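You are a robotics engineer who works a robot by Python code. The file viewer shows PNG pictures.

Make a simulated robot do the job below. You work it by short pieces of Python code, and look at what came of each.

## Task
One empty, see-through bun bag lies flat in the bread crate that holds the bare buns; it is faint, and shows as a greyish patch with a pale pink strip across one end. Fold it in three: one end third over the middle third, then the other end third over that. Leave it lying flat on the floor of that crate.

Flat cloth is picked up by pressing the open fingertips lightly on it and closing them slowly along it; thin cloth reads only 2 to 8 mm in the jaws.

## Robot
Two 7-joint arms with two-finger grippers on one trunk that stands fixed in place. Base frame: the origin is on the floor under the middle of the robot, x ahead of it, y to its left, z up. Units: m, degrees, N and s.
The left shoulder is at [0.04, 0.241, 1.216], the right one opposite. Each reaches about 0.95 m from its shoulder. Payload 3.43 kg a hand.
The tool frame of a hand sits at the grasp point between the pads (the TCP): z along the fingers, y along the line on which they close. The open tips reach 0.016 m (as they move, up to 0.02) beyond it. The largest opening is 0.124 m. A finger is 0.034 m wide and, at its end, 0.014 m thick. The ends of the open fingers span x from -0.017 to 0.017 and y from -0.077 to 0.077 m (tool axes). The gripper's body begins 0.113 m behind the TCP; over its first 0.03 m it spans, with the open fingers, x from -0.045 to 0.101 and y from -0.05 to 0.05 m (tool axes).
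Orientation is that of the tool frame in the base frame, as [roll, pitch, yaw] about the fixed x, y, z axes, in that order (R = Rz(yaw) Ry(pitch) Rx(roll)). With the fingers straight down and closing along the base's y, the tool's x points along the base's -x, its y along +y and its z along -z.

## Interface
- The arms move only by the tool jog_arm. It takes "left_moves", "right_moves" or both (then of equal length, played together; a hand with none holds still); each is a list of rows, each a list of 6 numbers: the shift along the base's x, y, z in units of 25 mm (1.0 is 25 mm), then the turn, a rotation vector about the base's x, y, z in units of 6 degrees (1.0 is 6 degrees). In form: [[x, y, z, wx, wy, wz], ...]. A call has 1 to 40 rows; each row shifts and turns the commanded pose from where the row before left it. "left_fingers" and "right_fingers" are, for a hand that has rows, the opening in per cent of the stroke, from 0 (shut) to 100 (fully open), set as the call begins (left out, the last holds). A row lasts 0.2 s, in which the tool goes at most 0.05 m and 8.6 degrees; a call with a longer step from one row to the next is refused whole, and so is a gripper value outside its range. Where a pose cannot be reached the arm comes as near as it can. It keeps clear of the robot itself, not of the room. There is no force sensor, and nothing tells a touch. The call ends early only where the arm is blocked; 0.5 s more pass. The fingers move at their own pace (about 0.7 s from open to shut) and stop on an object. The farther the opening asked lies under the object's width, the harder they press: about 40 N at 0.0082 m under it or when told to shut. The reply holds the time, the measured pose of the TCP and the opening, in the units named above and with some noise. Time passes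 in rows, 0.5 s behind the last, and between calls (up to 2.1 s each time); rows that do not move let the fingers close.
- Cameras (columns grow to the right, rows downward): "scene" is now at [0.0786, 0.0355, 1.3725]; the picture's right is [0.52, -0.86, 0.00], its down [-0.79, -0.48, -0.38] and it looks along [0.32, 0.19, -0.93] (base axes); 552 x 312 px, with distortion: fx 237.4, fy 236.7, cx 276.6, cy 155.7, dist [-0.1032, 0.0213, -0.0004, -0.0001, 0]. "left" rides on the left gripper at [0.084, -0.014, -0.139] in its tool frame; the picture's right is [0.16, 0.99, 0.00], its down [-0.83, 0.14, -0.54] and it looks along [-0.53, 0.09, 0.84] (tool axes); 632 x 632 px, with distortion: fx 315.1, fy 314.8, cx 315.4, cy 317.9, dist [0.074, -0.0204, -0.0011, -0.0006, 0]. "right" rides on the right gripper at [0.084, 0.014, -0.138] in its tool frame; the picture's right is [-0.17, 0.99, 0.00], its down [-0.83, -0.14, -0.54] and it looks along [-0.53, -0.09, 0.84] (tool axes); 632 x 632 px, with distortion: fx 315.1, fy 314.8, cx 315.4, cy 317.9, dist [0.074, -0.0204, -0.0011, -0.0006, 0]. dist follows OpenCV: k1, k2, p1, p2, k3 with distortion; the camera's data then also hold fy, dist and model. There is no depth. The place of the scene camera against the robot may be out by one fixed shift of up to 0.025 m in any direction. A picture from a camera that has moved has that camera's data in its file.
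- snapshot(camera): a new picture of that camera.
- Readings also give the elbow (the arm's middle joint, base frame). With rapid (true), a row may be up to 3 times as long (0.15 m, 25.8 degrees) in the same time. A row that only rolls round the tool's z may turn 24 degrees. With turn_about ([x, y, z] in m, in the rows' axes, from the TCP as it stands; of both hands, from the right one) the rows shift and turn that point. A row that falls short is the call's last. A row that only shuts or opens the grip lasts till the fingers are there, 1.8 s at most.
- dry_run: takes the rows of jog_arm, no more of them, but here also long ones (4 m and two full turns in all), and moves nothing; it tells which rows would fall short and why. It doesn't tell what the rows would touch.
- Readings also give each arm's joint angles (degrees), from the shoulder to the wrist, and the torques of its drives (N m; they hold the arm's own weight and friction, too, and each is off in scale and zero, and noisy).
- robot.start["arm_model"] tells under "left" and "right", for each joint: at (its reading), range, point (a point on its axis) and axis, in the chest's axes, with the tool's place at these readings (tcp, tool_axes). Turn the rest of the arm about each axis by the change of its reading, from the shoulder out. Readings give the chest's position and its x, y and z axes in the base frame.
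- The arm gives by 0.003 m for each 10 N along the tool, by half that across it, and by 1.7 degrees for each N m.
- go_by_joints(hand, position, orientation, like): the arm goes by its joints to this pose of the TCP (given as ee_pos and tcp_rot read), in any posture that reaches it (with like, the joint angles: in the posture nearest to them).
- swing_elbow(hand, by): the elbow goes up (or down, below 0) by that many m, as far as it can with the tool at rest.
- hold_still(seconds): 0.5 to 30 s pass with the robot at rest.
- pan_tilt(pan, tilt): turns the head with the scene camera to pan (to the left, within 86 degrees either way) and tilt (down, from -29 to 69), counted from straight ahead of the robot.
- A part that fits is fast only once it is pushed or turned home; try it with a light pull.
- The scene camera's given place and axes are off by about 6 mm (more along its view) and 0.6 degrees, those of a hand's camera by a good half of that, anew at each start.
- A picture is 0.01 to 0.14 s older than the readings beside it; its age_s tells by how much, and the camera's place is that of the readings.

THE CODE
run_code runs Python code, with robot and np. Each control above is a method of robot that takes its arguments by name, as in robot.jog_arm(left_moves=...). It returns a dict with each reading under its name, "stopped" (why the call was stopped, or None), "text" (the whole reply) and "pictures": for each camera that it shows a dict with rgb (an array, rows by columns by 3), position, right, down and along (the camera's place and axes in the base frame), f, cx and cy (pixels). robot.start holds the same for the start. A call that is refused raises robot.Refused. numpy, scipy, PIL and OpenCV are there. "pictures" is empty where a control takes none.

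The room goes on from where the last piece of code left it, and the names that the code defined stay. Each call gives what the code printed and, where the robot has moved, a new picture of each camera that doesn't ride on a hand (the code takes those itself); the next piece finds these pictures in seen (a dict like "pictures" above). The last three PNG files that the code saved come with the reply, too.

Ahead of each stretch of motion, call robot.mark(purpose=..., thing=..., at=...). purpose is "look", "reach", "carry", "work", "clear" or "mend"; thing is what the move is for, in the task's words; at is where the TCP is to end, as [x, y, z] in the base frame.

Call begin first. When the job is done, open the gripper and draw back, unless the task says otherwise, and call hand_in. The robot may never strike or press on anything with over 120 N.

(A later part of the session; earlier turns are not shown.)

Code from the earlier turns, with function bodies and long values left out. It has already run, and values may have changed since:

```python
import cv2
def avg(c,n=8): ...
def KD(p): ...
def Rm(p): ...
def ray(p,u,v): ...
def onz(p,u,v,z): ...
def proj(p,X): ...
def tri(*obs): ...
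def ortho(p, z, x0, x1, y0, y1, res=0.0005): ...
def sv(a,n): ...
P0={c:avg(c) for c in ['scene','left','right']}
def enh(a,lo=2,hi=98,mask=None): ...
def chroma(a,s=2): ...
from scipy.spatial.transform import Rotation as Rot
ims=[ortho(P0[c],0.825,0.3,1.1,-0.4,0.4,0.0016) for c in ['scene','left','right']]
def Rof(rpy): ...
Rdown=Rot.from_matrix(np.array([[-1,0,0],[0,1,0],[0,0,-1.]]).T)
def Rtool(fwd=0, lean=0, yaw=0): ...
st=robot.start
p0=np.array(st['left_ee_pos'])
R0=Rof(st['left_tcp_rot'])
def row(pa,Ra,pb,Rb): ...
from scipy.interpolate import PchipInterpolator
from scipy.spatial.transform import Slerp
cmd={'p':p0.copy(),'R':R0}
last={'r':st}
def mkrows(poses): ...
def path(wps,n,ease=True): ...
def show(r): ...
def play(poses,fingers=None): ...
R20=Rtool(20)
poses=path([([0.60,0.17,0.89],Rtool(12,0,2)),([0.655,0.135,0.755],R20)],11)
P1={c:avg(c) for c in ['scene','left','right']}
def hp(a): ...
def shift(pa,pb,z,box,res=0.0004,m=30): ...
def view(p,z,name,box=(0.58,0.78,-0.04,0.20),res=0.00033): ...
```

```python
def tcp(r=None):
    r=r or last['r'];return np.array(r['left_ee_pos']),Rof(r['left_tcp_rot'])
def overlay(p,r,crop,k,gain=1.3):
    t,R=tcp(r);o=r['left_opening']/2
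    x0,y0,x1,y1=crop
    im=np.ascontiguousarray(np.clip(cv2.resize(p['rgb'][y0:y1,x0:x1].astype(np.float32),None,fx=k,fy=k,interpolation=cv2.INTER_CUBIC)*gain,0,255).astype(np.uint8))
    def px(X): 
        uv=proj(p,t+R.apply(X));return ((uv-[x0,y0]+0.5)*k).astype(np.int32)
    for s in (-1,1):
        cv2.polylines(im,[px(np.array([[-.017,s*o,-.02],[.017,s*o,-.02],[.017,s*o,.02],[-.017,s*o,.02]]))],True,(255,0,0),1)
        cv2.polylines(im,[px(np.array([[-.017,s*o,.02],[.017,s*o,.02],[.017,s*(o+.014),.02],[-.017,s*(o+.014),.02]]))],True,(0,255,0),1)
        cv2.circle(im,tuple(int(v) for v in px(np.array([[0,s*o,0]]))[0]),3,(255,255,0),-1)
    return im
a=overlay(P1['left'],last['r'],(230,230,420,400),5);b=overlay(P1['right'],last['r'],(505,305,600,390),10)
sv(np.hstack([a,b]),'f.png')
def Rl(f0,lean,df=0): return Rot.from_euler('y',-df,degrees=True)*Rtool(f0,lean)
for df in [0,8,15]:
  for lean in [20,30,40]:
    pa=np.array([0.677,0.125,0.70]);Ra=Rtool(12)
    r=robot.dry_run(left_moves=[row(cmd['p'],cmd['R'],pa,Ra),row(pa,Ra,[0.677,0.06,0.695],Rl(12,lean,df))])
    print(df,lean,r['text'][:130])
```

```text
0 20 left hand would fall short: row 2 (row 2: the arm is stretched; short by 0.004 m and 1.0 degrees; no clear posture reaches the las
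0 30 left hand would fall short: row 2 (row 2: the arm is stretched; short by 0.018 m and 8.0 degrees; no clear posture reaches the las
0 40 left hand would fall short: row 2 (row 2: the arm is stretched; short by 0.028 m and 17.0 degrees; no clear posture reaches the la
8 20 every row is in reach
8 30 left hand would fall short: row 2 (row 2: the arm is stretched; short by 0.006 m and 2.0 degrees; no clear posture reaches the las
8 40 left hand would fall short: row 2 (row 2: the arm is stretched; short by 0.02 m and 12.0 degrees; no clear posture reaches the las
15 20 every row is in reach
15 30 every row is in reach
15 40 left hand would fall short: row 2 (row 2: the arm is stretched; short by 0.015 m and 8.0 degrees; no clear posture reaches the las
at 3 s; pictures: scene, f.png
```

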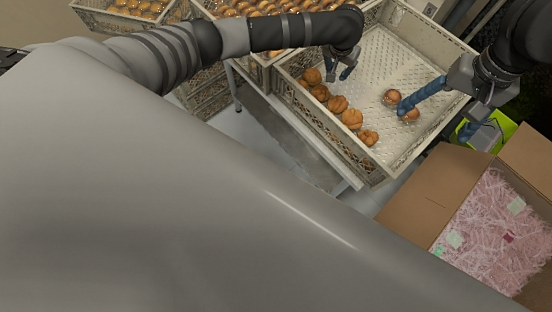

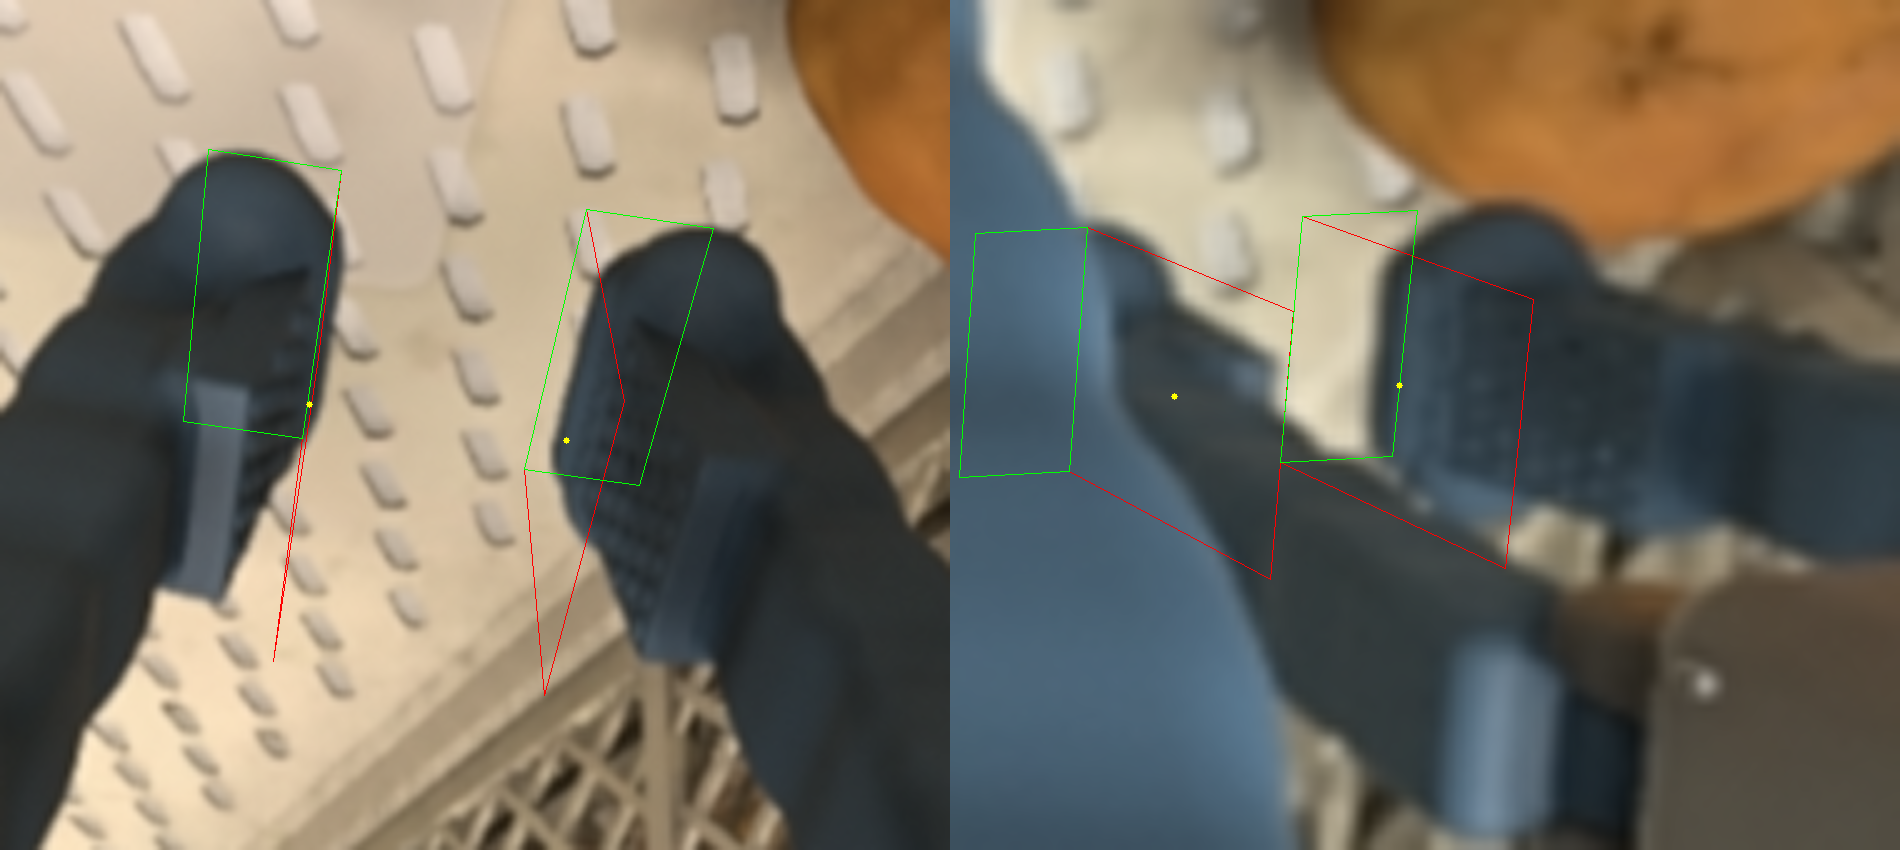

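```python
R12=Rtool(12)
robot.mark(purpose='reach',thing='plain end of the bun bag',at=[0.679,0.119,0.699])
r=play(path([([0.679,0.119,0.699],R12)],7),fingers=18)
P2=avg('left')
print(robot.snapshot(camera='left').keys())
view(P2,0.67,'v.png')
sv(overlay(P2,r,(130,130,480,420),4,1.2),'f.png')
for z in [0.66,0.665,0.67,0.675,0.68]:
    print(z,'L1-L2',shift(P1['left'],P2,z,(0.66,0.76,-0.01,0.06)),shift(P1['left'],P2,z,(0.64,0.68,0.02,0.09)),'L0-L2',shift(P0['left'],P2,z,(0.66,0.76,0.0,0.045)))
```

```text
t 4.8 stopped None pos [0.6774, 0.1189, 0.6998] cmd [0.679 0.119 0.699] rot [-179.7, 11.9, -179.8] cmdrot [180.  12. 180.] open 0.0221
  q [55.3, 11.1, -66.0, 49.8, 70.8, -82.7, 60.4] tau [26.16, 0.01, 7.53, 5.71, -0.22, -0.06, -0.19] elbow [0.3464, 0.2837, 1.0171]
dict_keys(['stopped', 'text', 'taken', 'pictures'])
0.66 L1-L2 (0.73, (-0.8, -0.8)) (0.93, (3.2, 0.0)) L0-L2 (0.94, (-3.6, -2.0))
0.665 L1-L2 (0.65, (-0.8, -0.8)) (0.94, (1.2, -0.4)) L0-L2 (0.88, (-2.0, -2.0))
0.67 L1-L2 (0.6, (-0.8, -1.2)) (0.87, (0.0, -0.4)) L0-L2 (0.81, (-0.4, -2.4))
0.675 L1-L2 (0.57, (-0.8, -1.2)) (0.78, (-0.8, -0.4)) L0-L2 (0.72, (1.6, -2.4))
0.68 L1-L2 (0.52, (-1.2, -1.6)) (0.7, (-1.2, -0.4)) L0-L2 (0.58, (2.4, -2.8))
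at 5 s; pictures: scene, v.png, f.png
```

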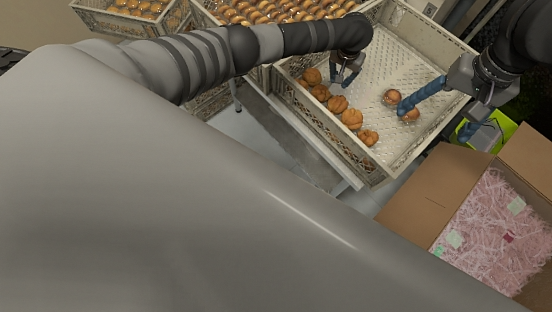

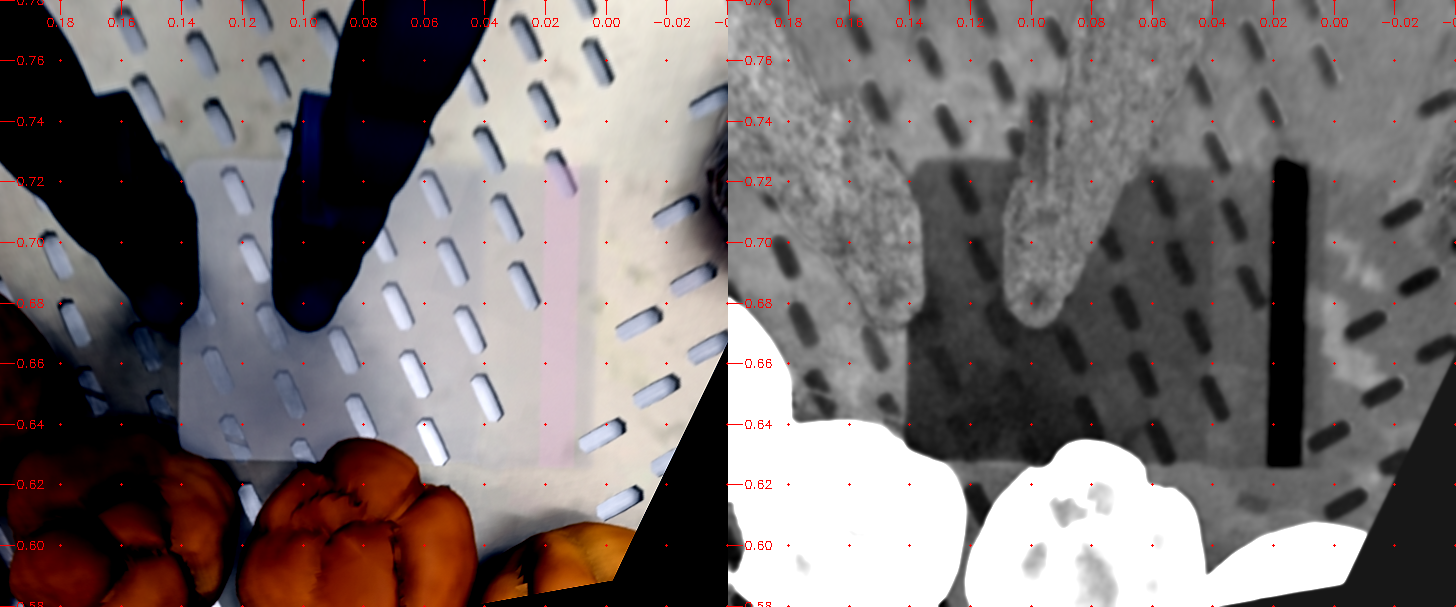

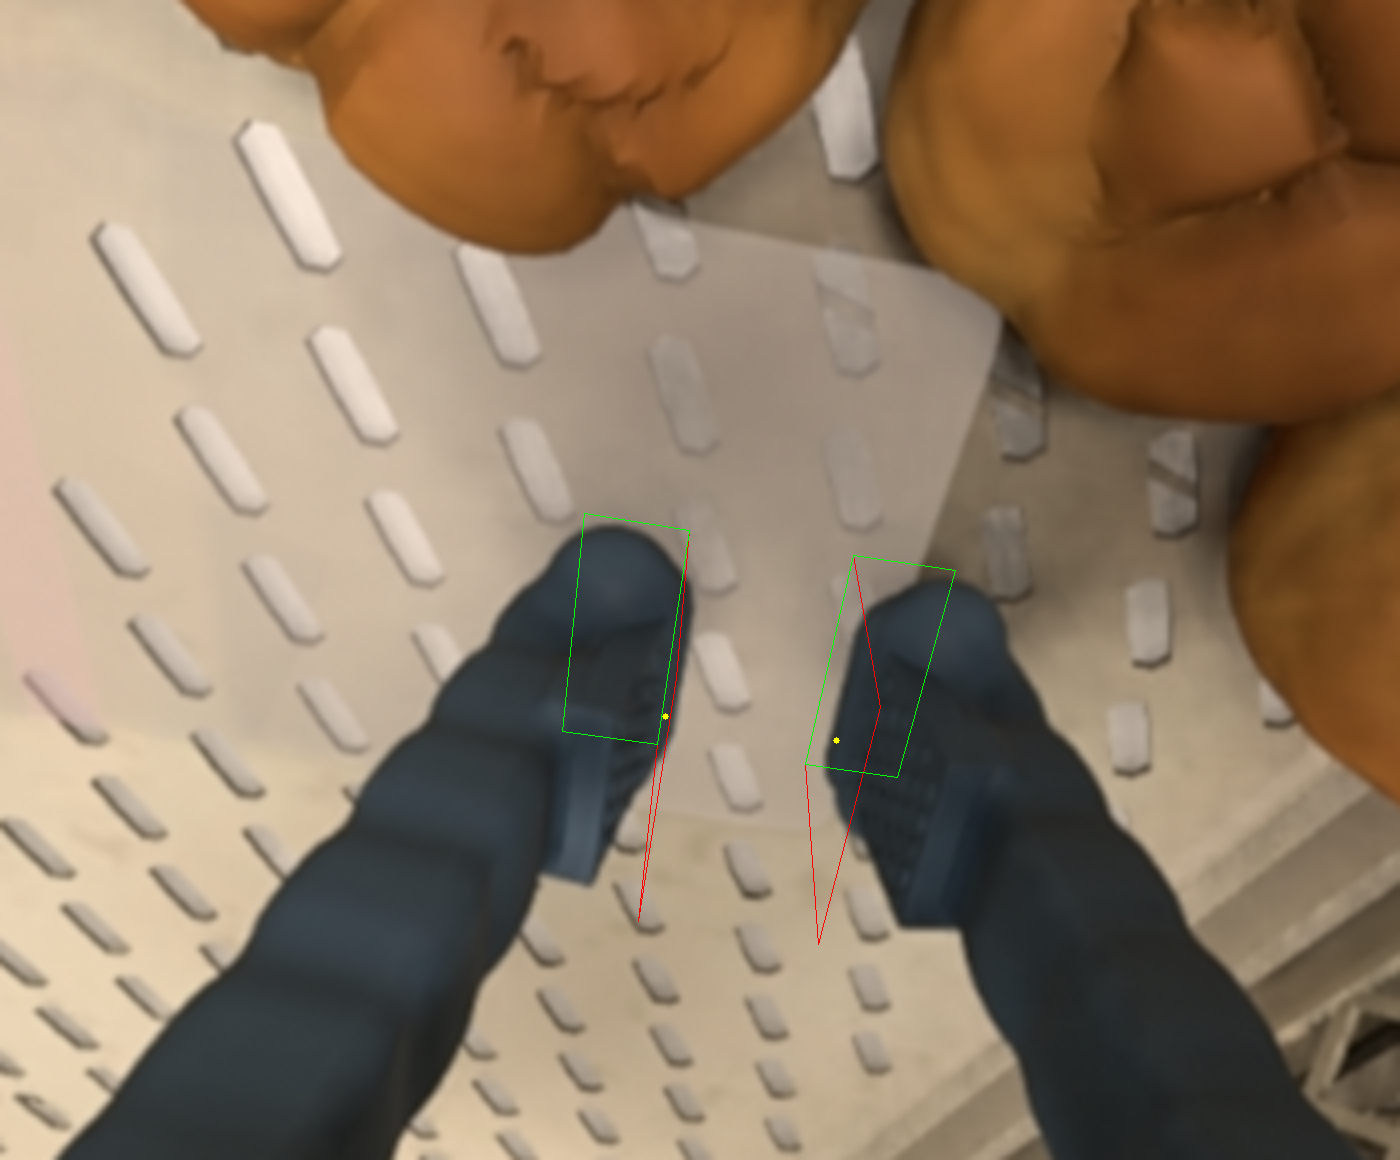

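```python
robot.mark(purpose='reach',thing='plain end of the bun bag',at=[0.679,0.116,0.689])
r=play(path([([0.679,0.116,0.692],R12)],2))
r=play(path([([0.679,0.116,0.689],R12)],1))
```

```text
t 5.7 stopped None pos [0.6778, 0.1148, 0.6929] cmd [0.679 0.116 0.692] rot [-179.7, 12.0, -179.8] cmdrot [180.  12. 180.] open 0.0221
  q [55.0, 10.1, -66.2, 48.3, 70.1, -81.4, 59.7] tau [25.78, 0.0, 7.19, 5.61, -0.26, -0.05, -0.19] elbow [0.3448, 0.2781, 1.016]
t 6.6 stopped None pos [0.6772, 0.1141, 0.69] cmd [0.679 0.116 0.689] rot [-179.7, 12.0, -179.8] cmdrot [180.  12. 180.] open 0.0221
  q [55.0, 9.9, -66.1, 47.6, 69.8, -80.9, 59.3] tau [25.63, 0.69, 7.13, 6.0, -0.19, -0.19, -0.12] elbow [0.3481, 0.2774, 1.0151]
at 7 s; pictures: scene
```

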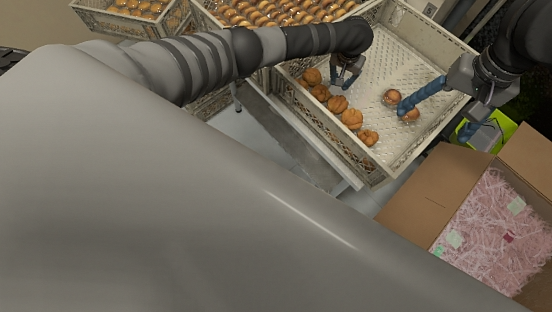

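```python
r=play(path([([0.679,0.117,0.686],R12)],1))
P3=avg('left',4)
sv(overlay(P3,r,(130,130,480,420),4,1.2),'f.png')
```

```text
t 7.2 stopped None pos [0.6787, 0.1152, 0.6889] cmd [0.679 0.117 0.686] rot [-179.7, 12.0, -179.8] cmdrot [180.  12. 180.] open 0.0219
  q [54.9, 9.8, -66.1, 47.1, 69.8, -80.5, 58.8] tau [24.2, 0.36, 6.45, 4.68, -0.18, -0.11, -0.2] elbow [0.3493, 0.2751, 1.0146]
at 7 s; pictures: scene, f.png
```

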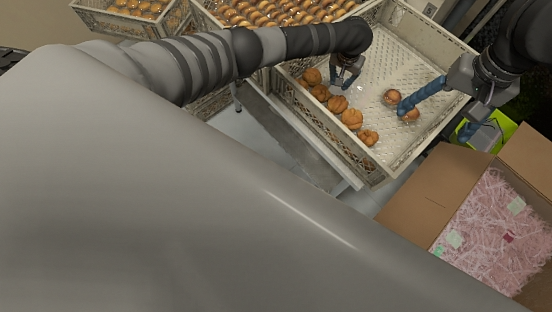

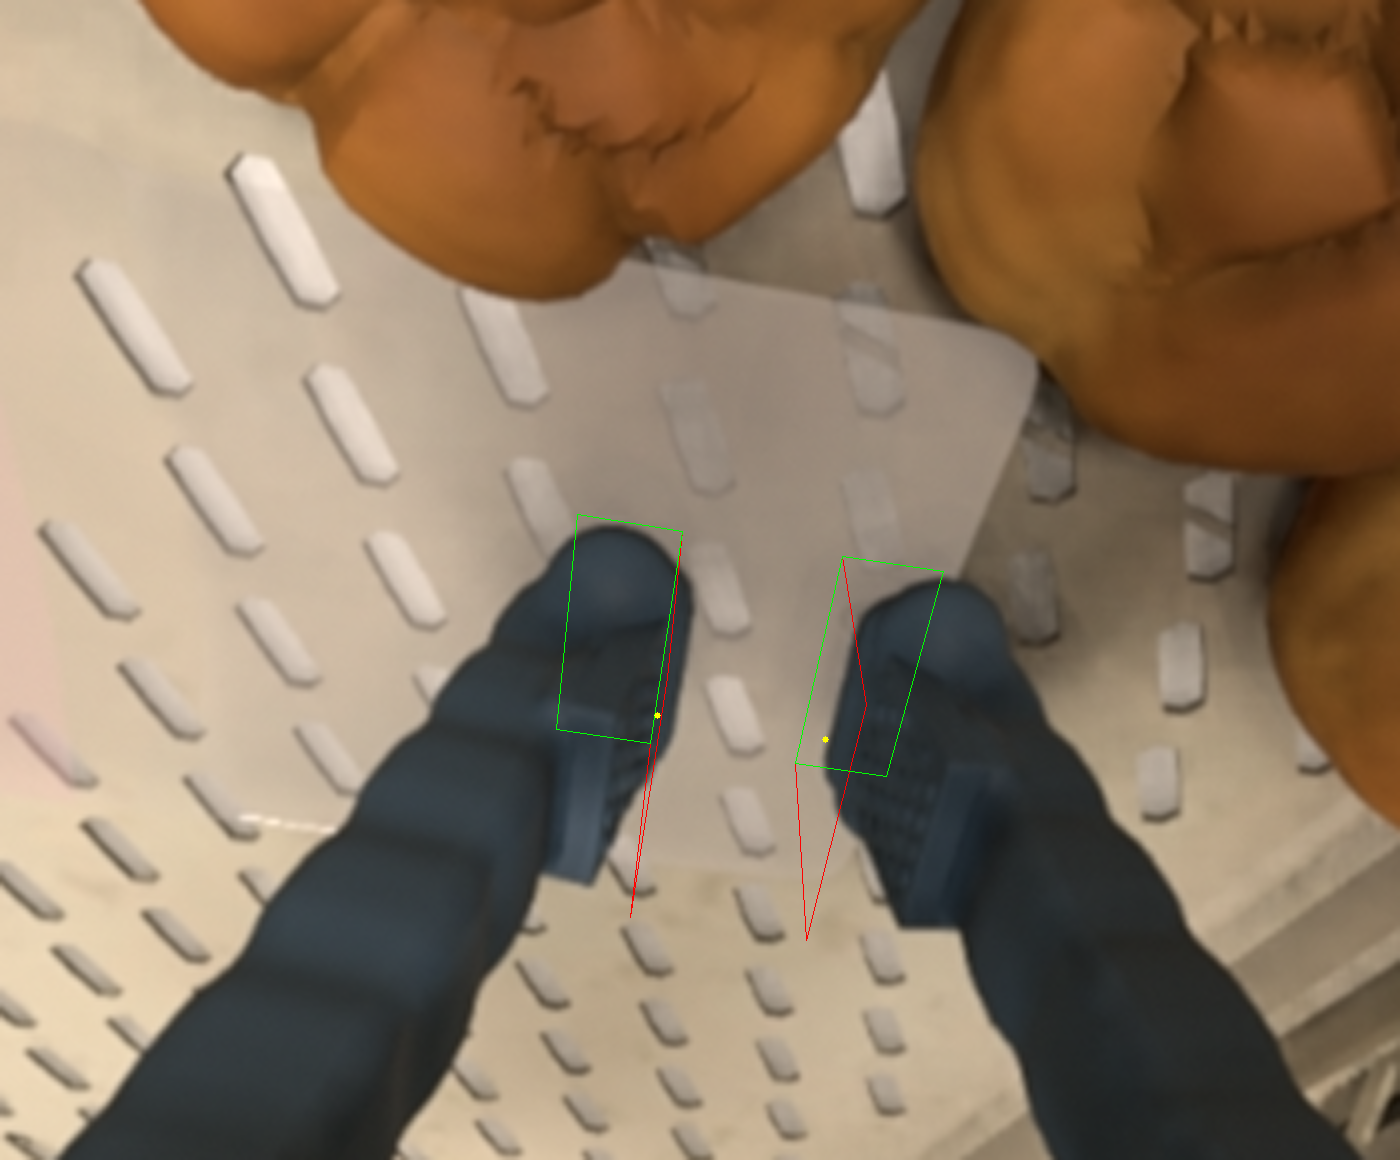

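```python
robot.mark(purpose='reach',thing='plain end of the bun bag',at=[0.679,0.116,0.688])
fr=[]
for f in [14,10,6,0]:
    r=play([(np.array([0.679,0.117,0.685]),R12)],fingers=f)
    p=robot.snapshot(camera='left')['pictures']['left']
    fr.append(cv2.resize(p['rgb'][170:400,200:430].astype(np.float32)*1.25,None,fx=3,fy=3,interpolation=cv2.INTER_CUBIC))
sv(np.vstack([np.hstack(fr[:2]),np.hstack(fr[2:])]),'f.png')
P4=avg('left',6);view(P4,0.67,'v.png')
```

```text
t 8.1 stopped None pos [0.6781, 0.1172, 0.6876] cmd [0.679 0.117 0.685] rot [-179.7, 11.9, -179.8] cmdrot [180.  12. 180.] open 0.0165
  q [55.0, 9.6, -66.1, 46.7, 69.7, -80.3, 58.6] tau [22.77, 0.42, 6.16, 4.85, -0.01, -0.1, -0.18] elbow [0.3481, 0.2758, 1.0142]
t 8.7 stopped None pos [0.6776, 0.1172, 0.6872] cmd [0.679 0.117 0.685] rot [-179.6, 12.1, -179.9] cmdrot [180.  12. 180.] open 0.012
  q [54.9, 9.7, -66.1, 46.9, 69.6, -80.2, 58.7] tau [24.09, 0.46, 6.51, 4.55, -0.08, -0.17, -0.2] elbow [0.3493, 0.2761, 1.0157]
t 9.3 stopped None pos [0.6794, 0.1167, 0.6889] cmd [0.679 0.117 0.685] rot [180.0, 11.9, -180.0] cmdrot [180.  12. 180.] open 0.007
  q [55.1, 9.4, -66.1, 46.4, 69.7, -80.5, 58.6] tau [23.61, 0.18, 6.21, 4.82, -0.18, -0.15, -0.19] elbow [0.3452, 0.2733, 1.0162]
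t 9.9 stopped None pos [0.6784, 0.1163, 0.6874] cmd [0.679 0.117 0.685] rot [-179.9, 11.9, -180.0] cmdrot [180.  12. 180.] open 0.0013
  q [54.9, 9.4, -66.2, 46.5, 69.6, -80.4, 58.7] tau [23.94, 0.57, 6.34, 5.4, -0.18, -0.18, -0.16] elbow [0.3452, 0.2733, 1.0162]
at 10 s; pictures: scene, f.png, v.png
```

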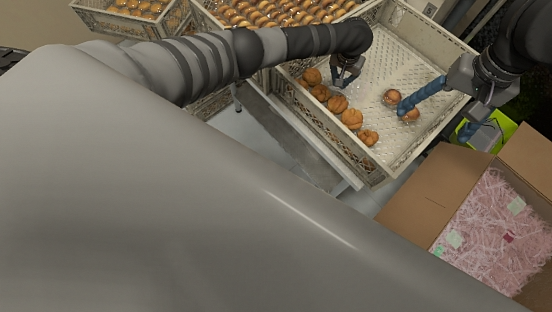

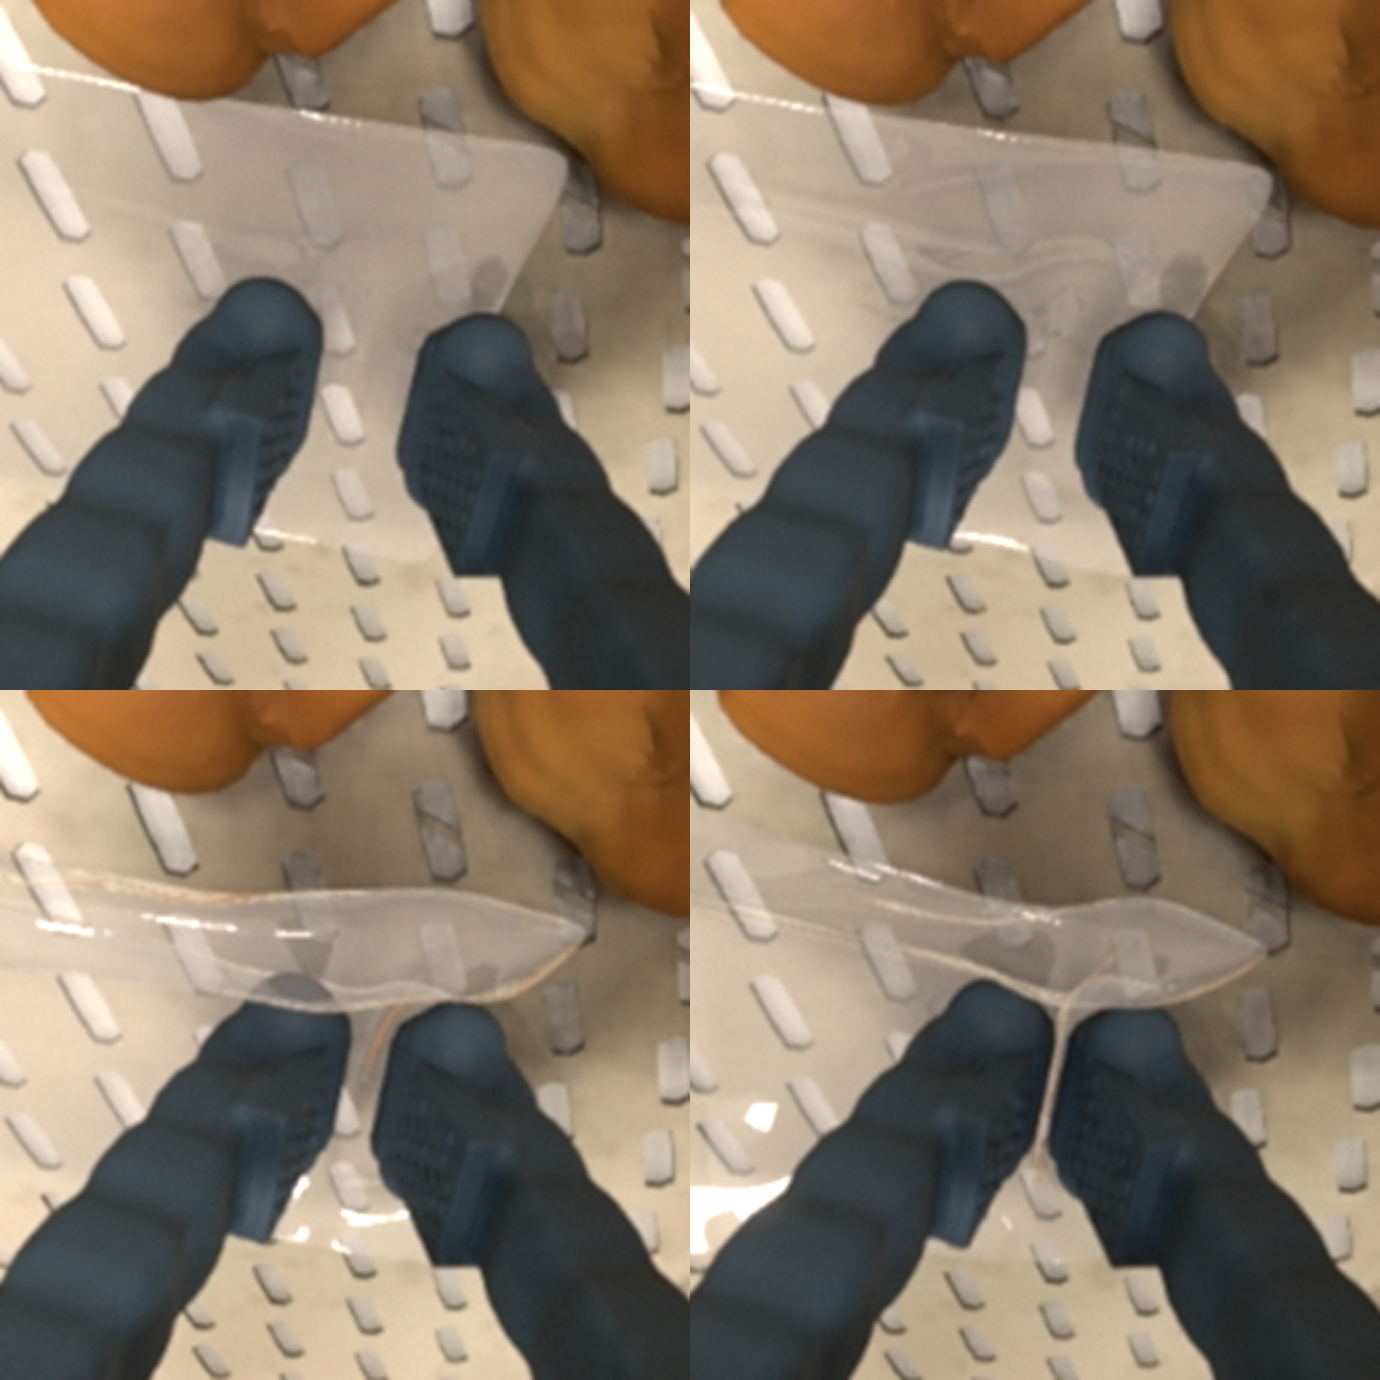

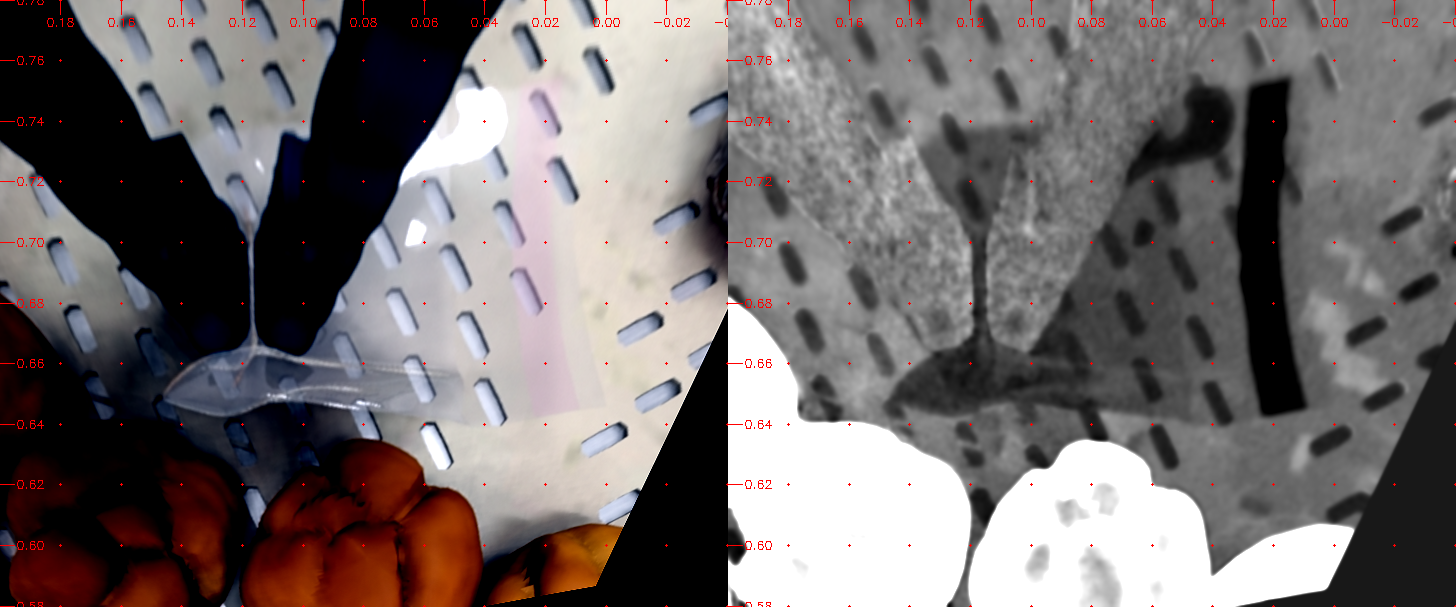

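```python
def crop(p,box,k,gain=1.0):
    x0,y0,x1,y1=box
    return cv2.resize(p['rgb'][y0:y1,x0:x1].astype(np.float32)*gain,None,fx=k,fy=k,interpolation=cv2.INTER_CUBIC)
def gmimg(a,s=2,g=2500):
    br,gm=chroma(np.maximum(a,1),s);return np.dstack([np.clip(128+(gm-np.median(gm))*g,0,255)]*3)
S=avg('scene',12);Rr=avg('right',8)
a=crop(S,(310,50,400,130),8);b=crop(Rr,(380,250,560,410),4)
sv(np.vstack([np.hstack([a,b]),np.hstack([gmimg(a,4),gmimg(b,3)])]),'o.png')
sv(crop(P4,(60,130,480,450),3.5,1.15),'l.png')
```

```text
at 10 s; pictures: o.png, l.png
```

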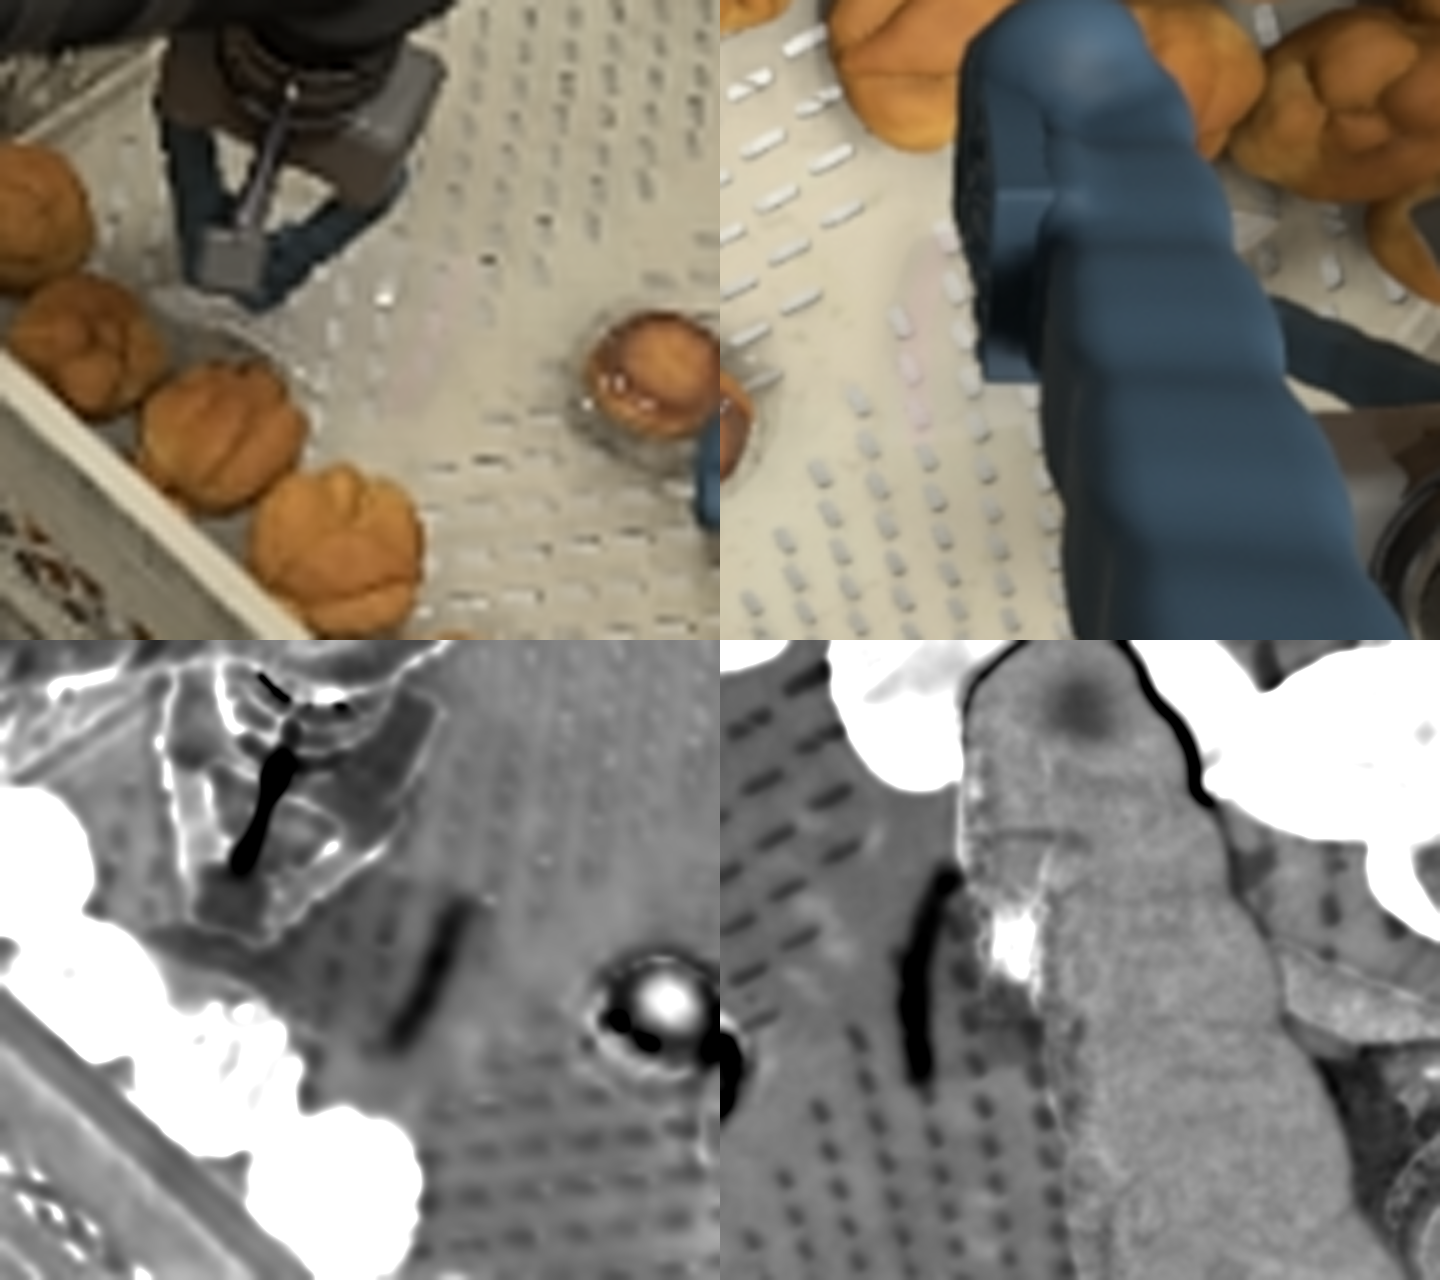

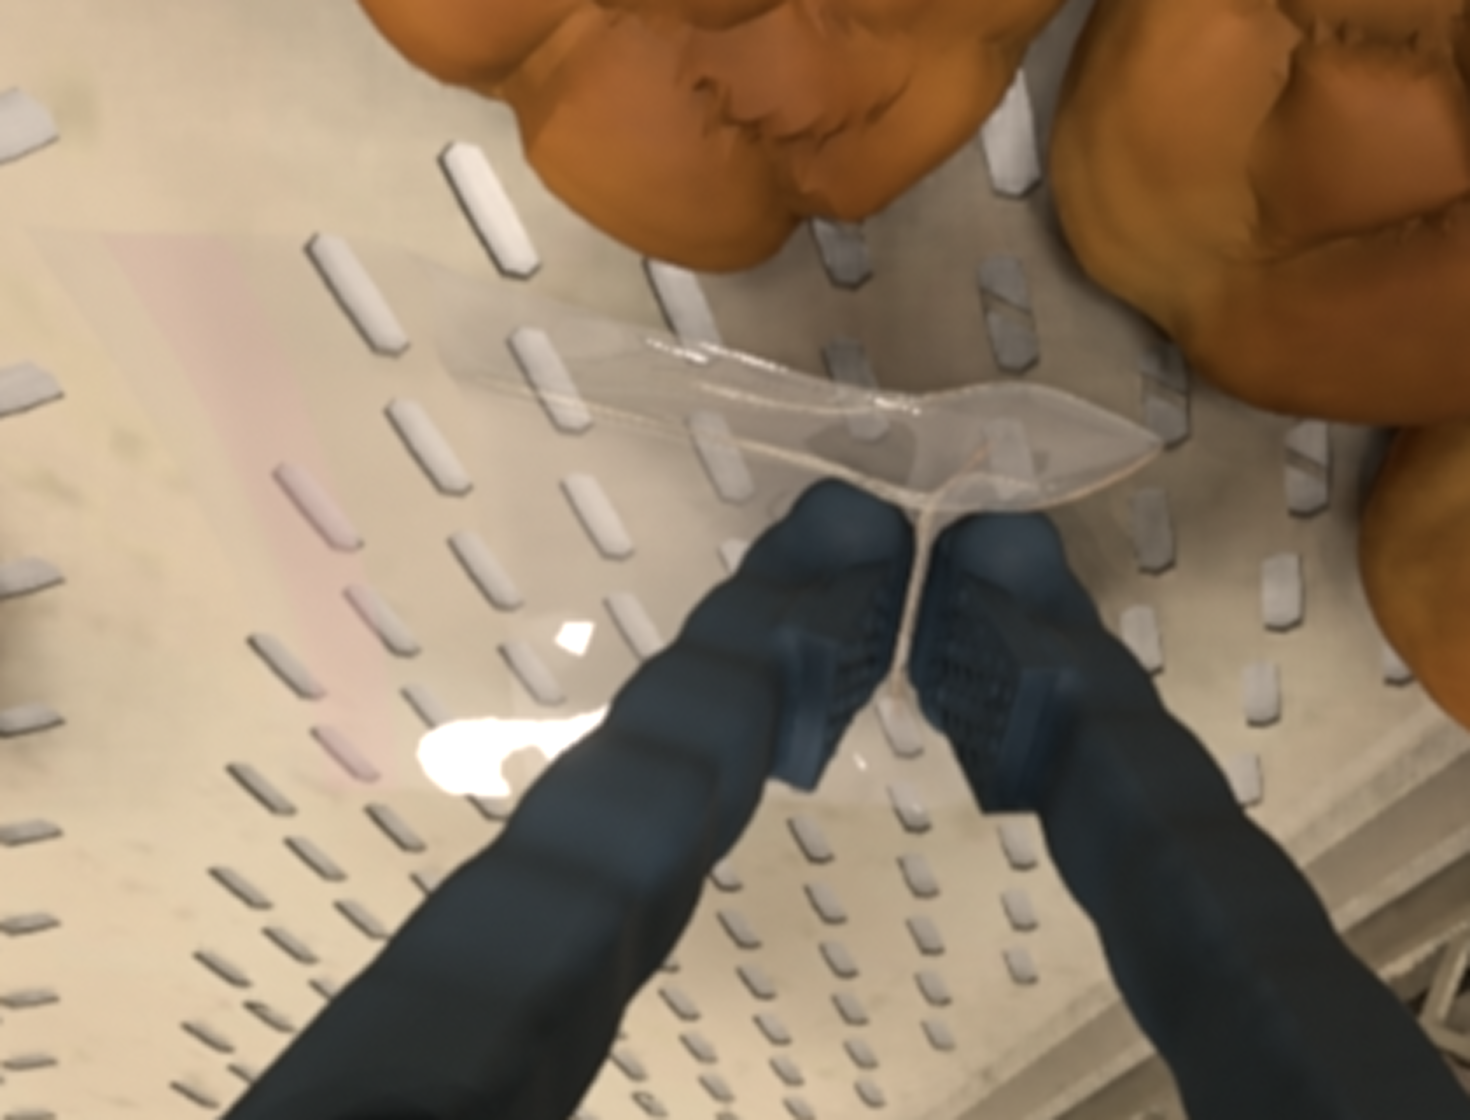

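```python
def look(n=5,z=0.67,box=(0.58,0.78,-0.04,0.20),c=(60,130,480,450)):
    p=avg('left',n);view(p,z,'v.png',box);sv(crop(p,c,3.3,1.15),'l.png')
    S=avg('scene',8);Rr=avg('right',5)
    a=crop(S,(310,50,400,130),8);b=crop(Rr,(380,250,560,410),4)
    sv(np.vstack([np.hstack([a,b]),np.hstack([gmimg(a,4),gmimg(b,3)])]),'o.png')
    return p
robot.mark(purpose='work',thing='plain end third of the bun bag',at=[0.679,0.11,0.718])
r=play(path([([0.679,0.116,0.702],R12),([0.679,0.110,0.718],R12)],6))
P5=look()
```

```text
t 11.8 stopped None pos [0.6786, 0.1085, 0.7189] cmd [0.679 0.11  0.718] rot [180.0, 11.9, -180.0] cmdrot [180.  12. 180.] open 0.0013
  q [56.1, 10.9, -65.2, 52.2, 71.5, -86.5, 63.3] tau [26.72, 0.36, 7.67, 6.06, -0.14, -0.12, -0.18] elbow [0.3499, 0.2831, 1.0218]
at 12 s; pictures: scene, v.png, l.png, o.png
```

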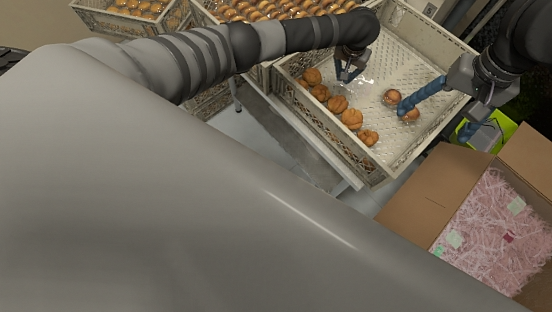

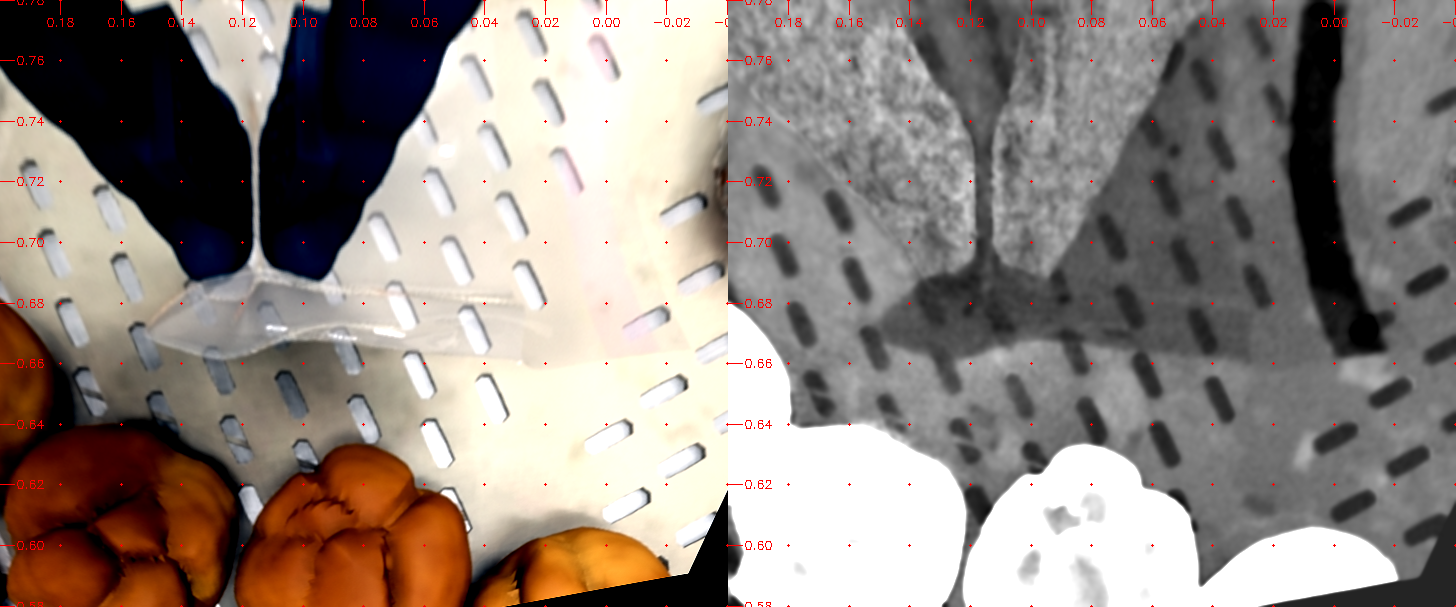

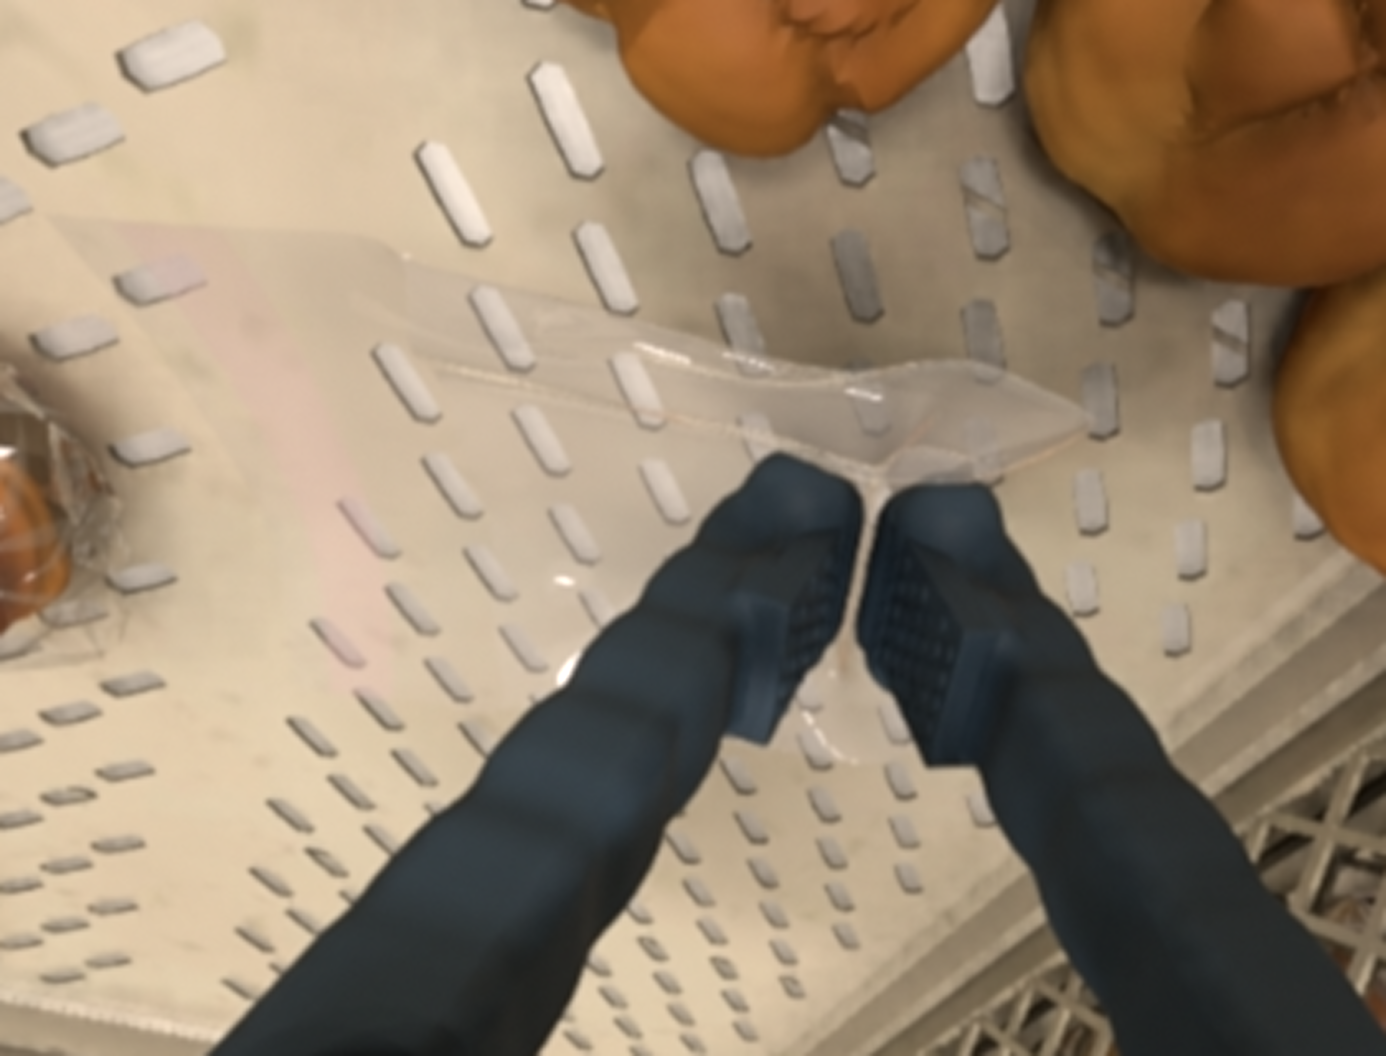

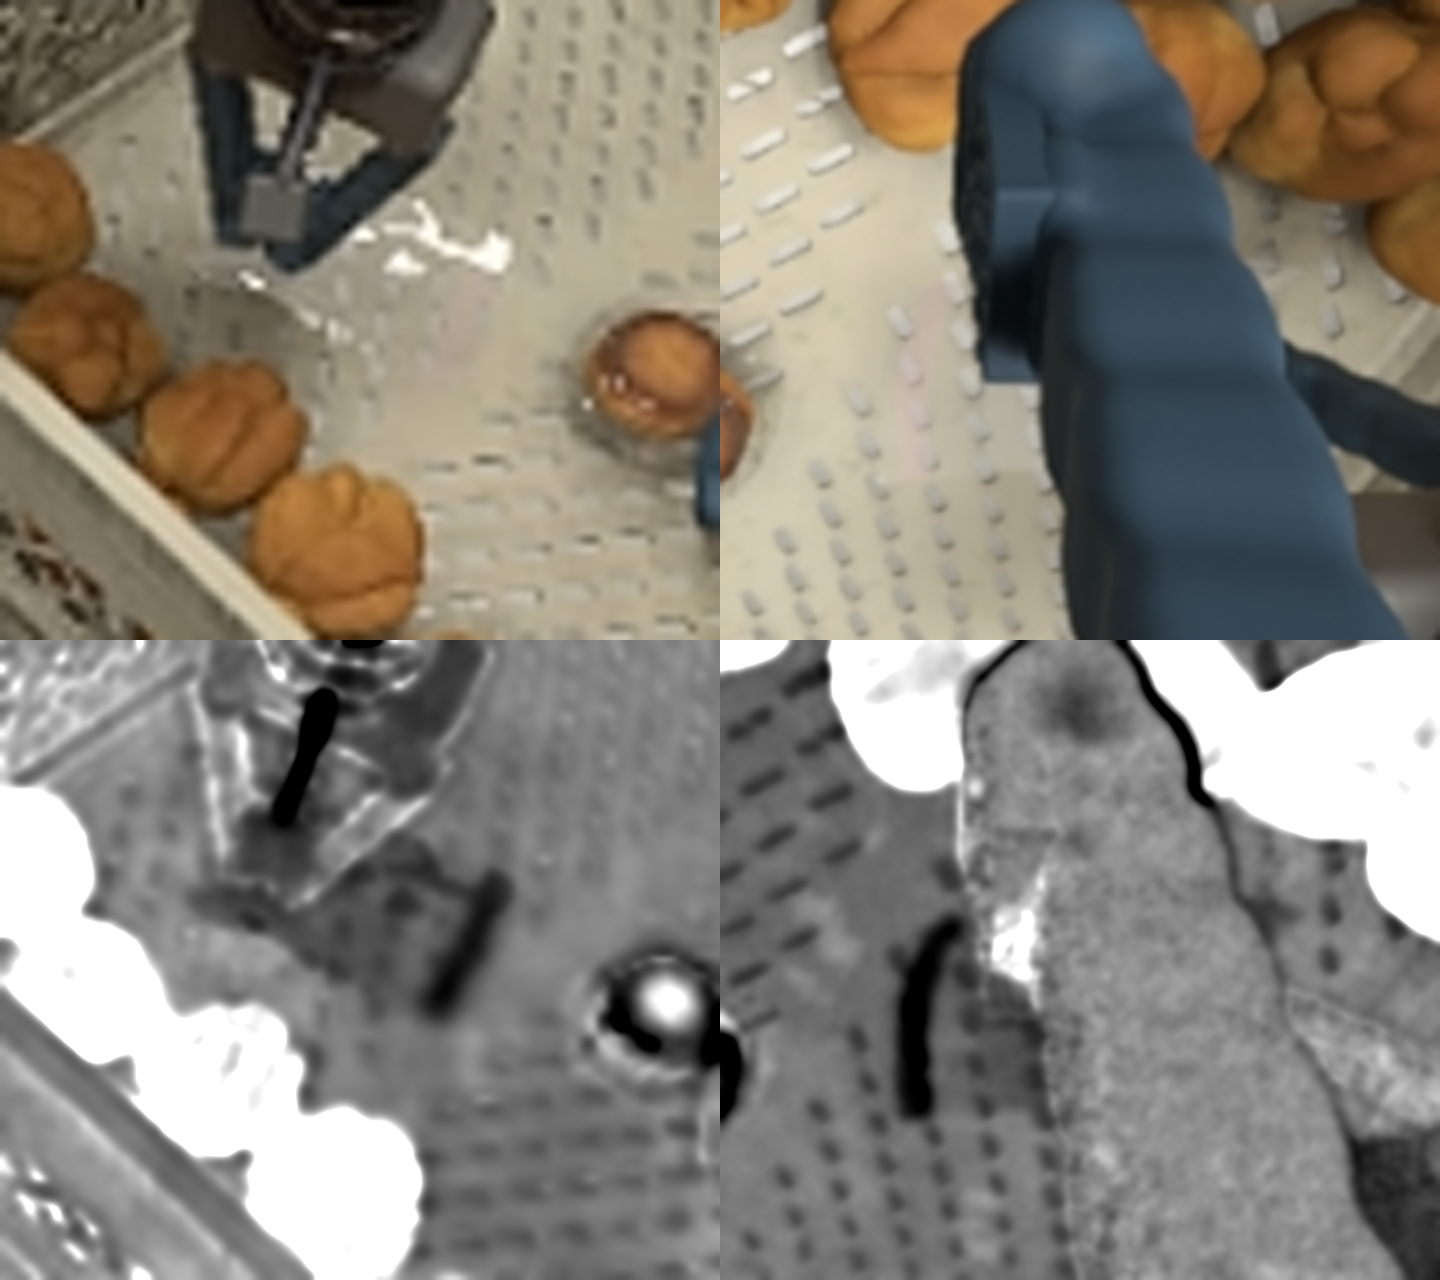

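```python
print(tri((P5,110,199),(S if False else avg('scene'),365,96.3),(P1['right'],438.7,320)))
print(tri((P5,170.6,342),(avg('scene'),371.9,79.4),(P1['right'],428.7,368.7)))
print(tri((P5,110,199),(P1['right'],438.7,320)),tri((P5,170.6,342),(P1['right'],428.7,368.7)))
Pn=avg('left',12)
a=crop(Pn,(40,150,440,400),3.6)
g=gmimg(a,3,3000)
gray=a.mean(2);hpf=np.clip(128+(gray-cv2.GaussianBlur(gray,(0,0),12))*9,0,255)
sv(np.vstack([g,np.dstack([hpf]*3)]),'f.png')
```

```text
(array([0.63486553, 0.02452794, 0.7240294 ]), [array([3.8, 5.7]), array([0.5, 1.9]), array([3., 2.])])
(array([0.73434733, 0.02805614, 0.70836089]), [array([6.4, 3. ]), array([1.5, 1.6]), array([2.6, 0.6])])
(array([0.63444005, 0.02170642, 0.72020925]), [array([ 0.2, -1.3]), array([-0. ,  0.4])]) (array([0.73340847, 0.02411901, 0.70755869]), [array([0.1, 0.2]), array([-0. , -0.1])])
at 12 s; pictures: f.png
```

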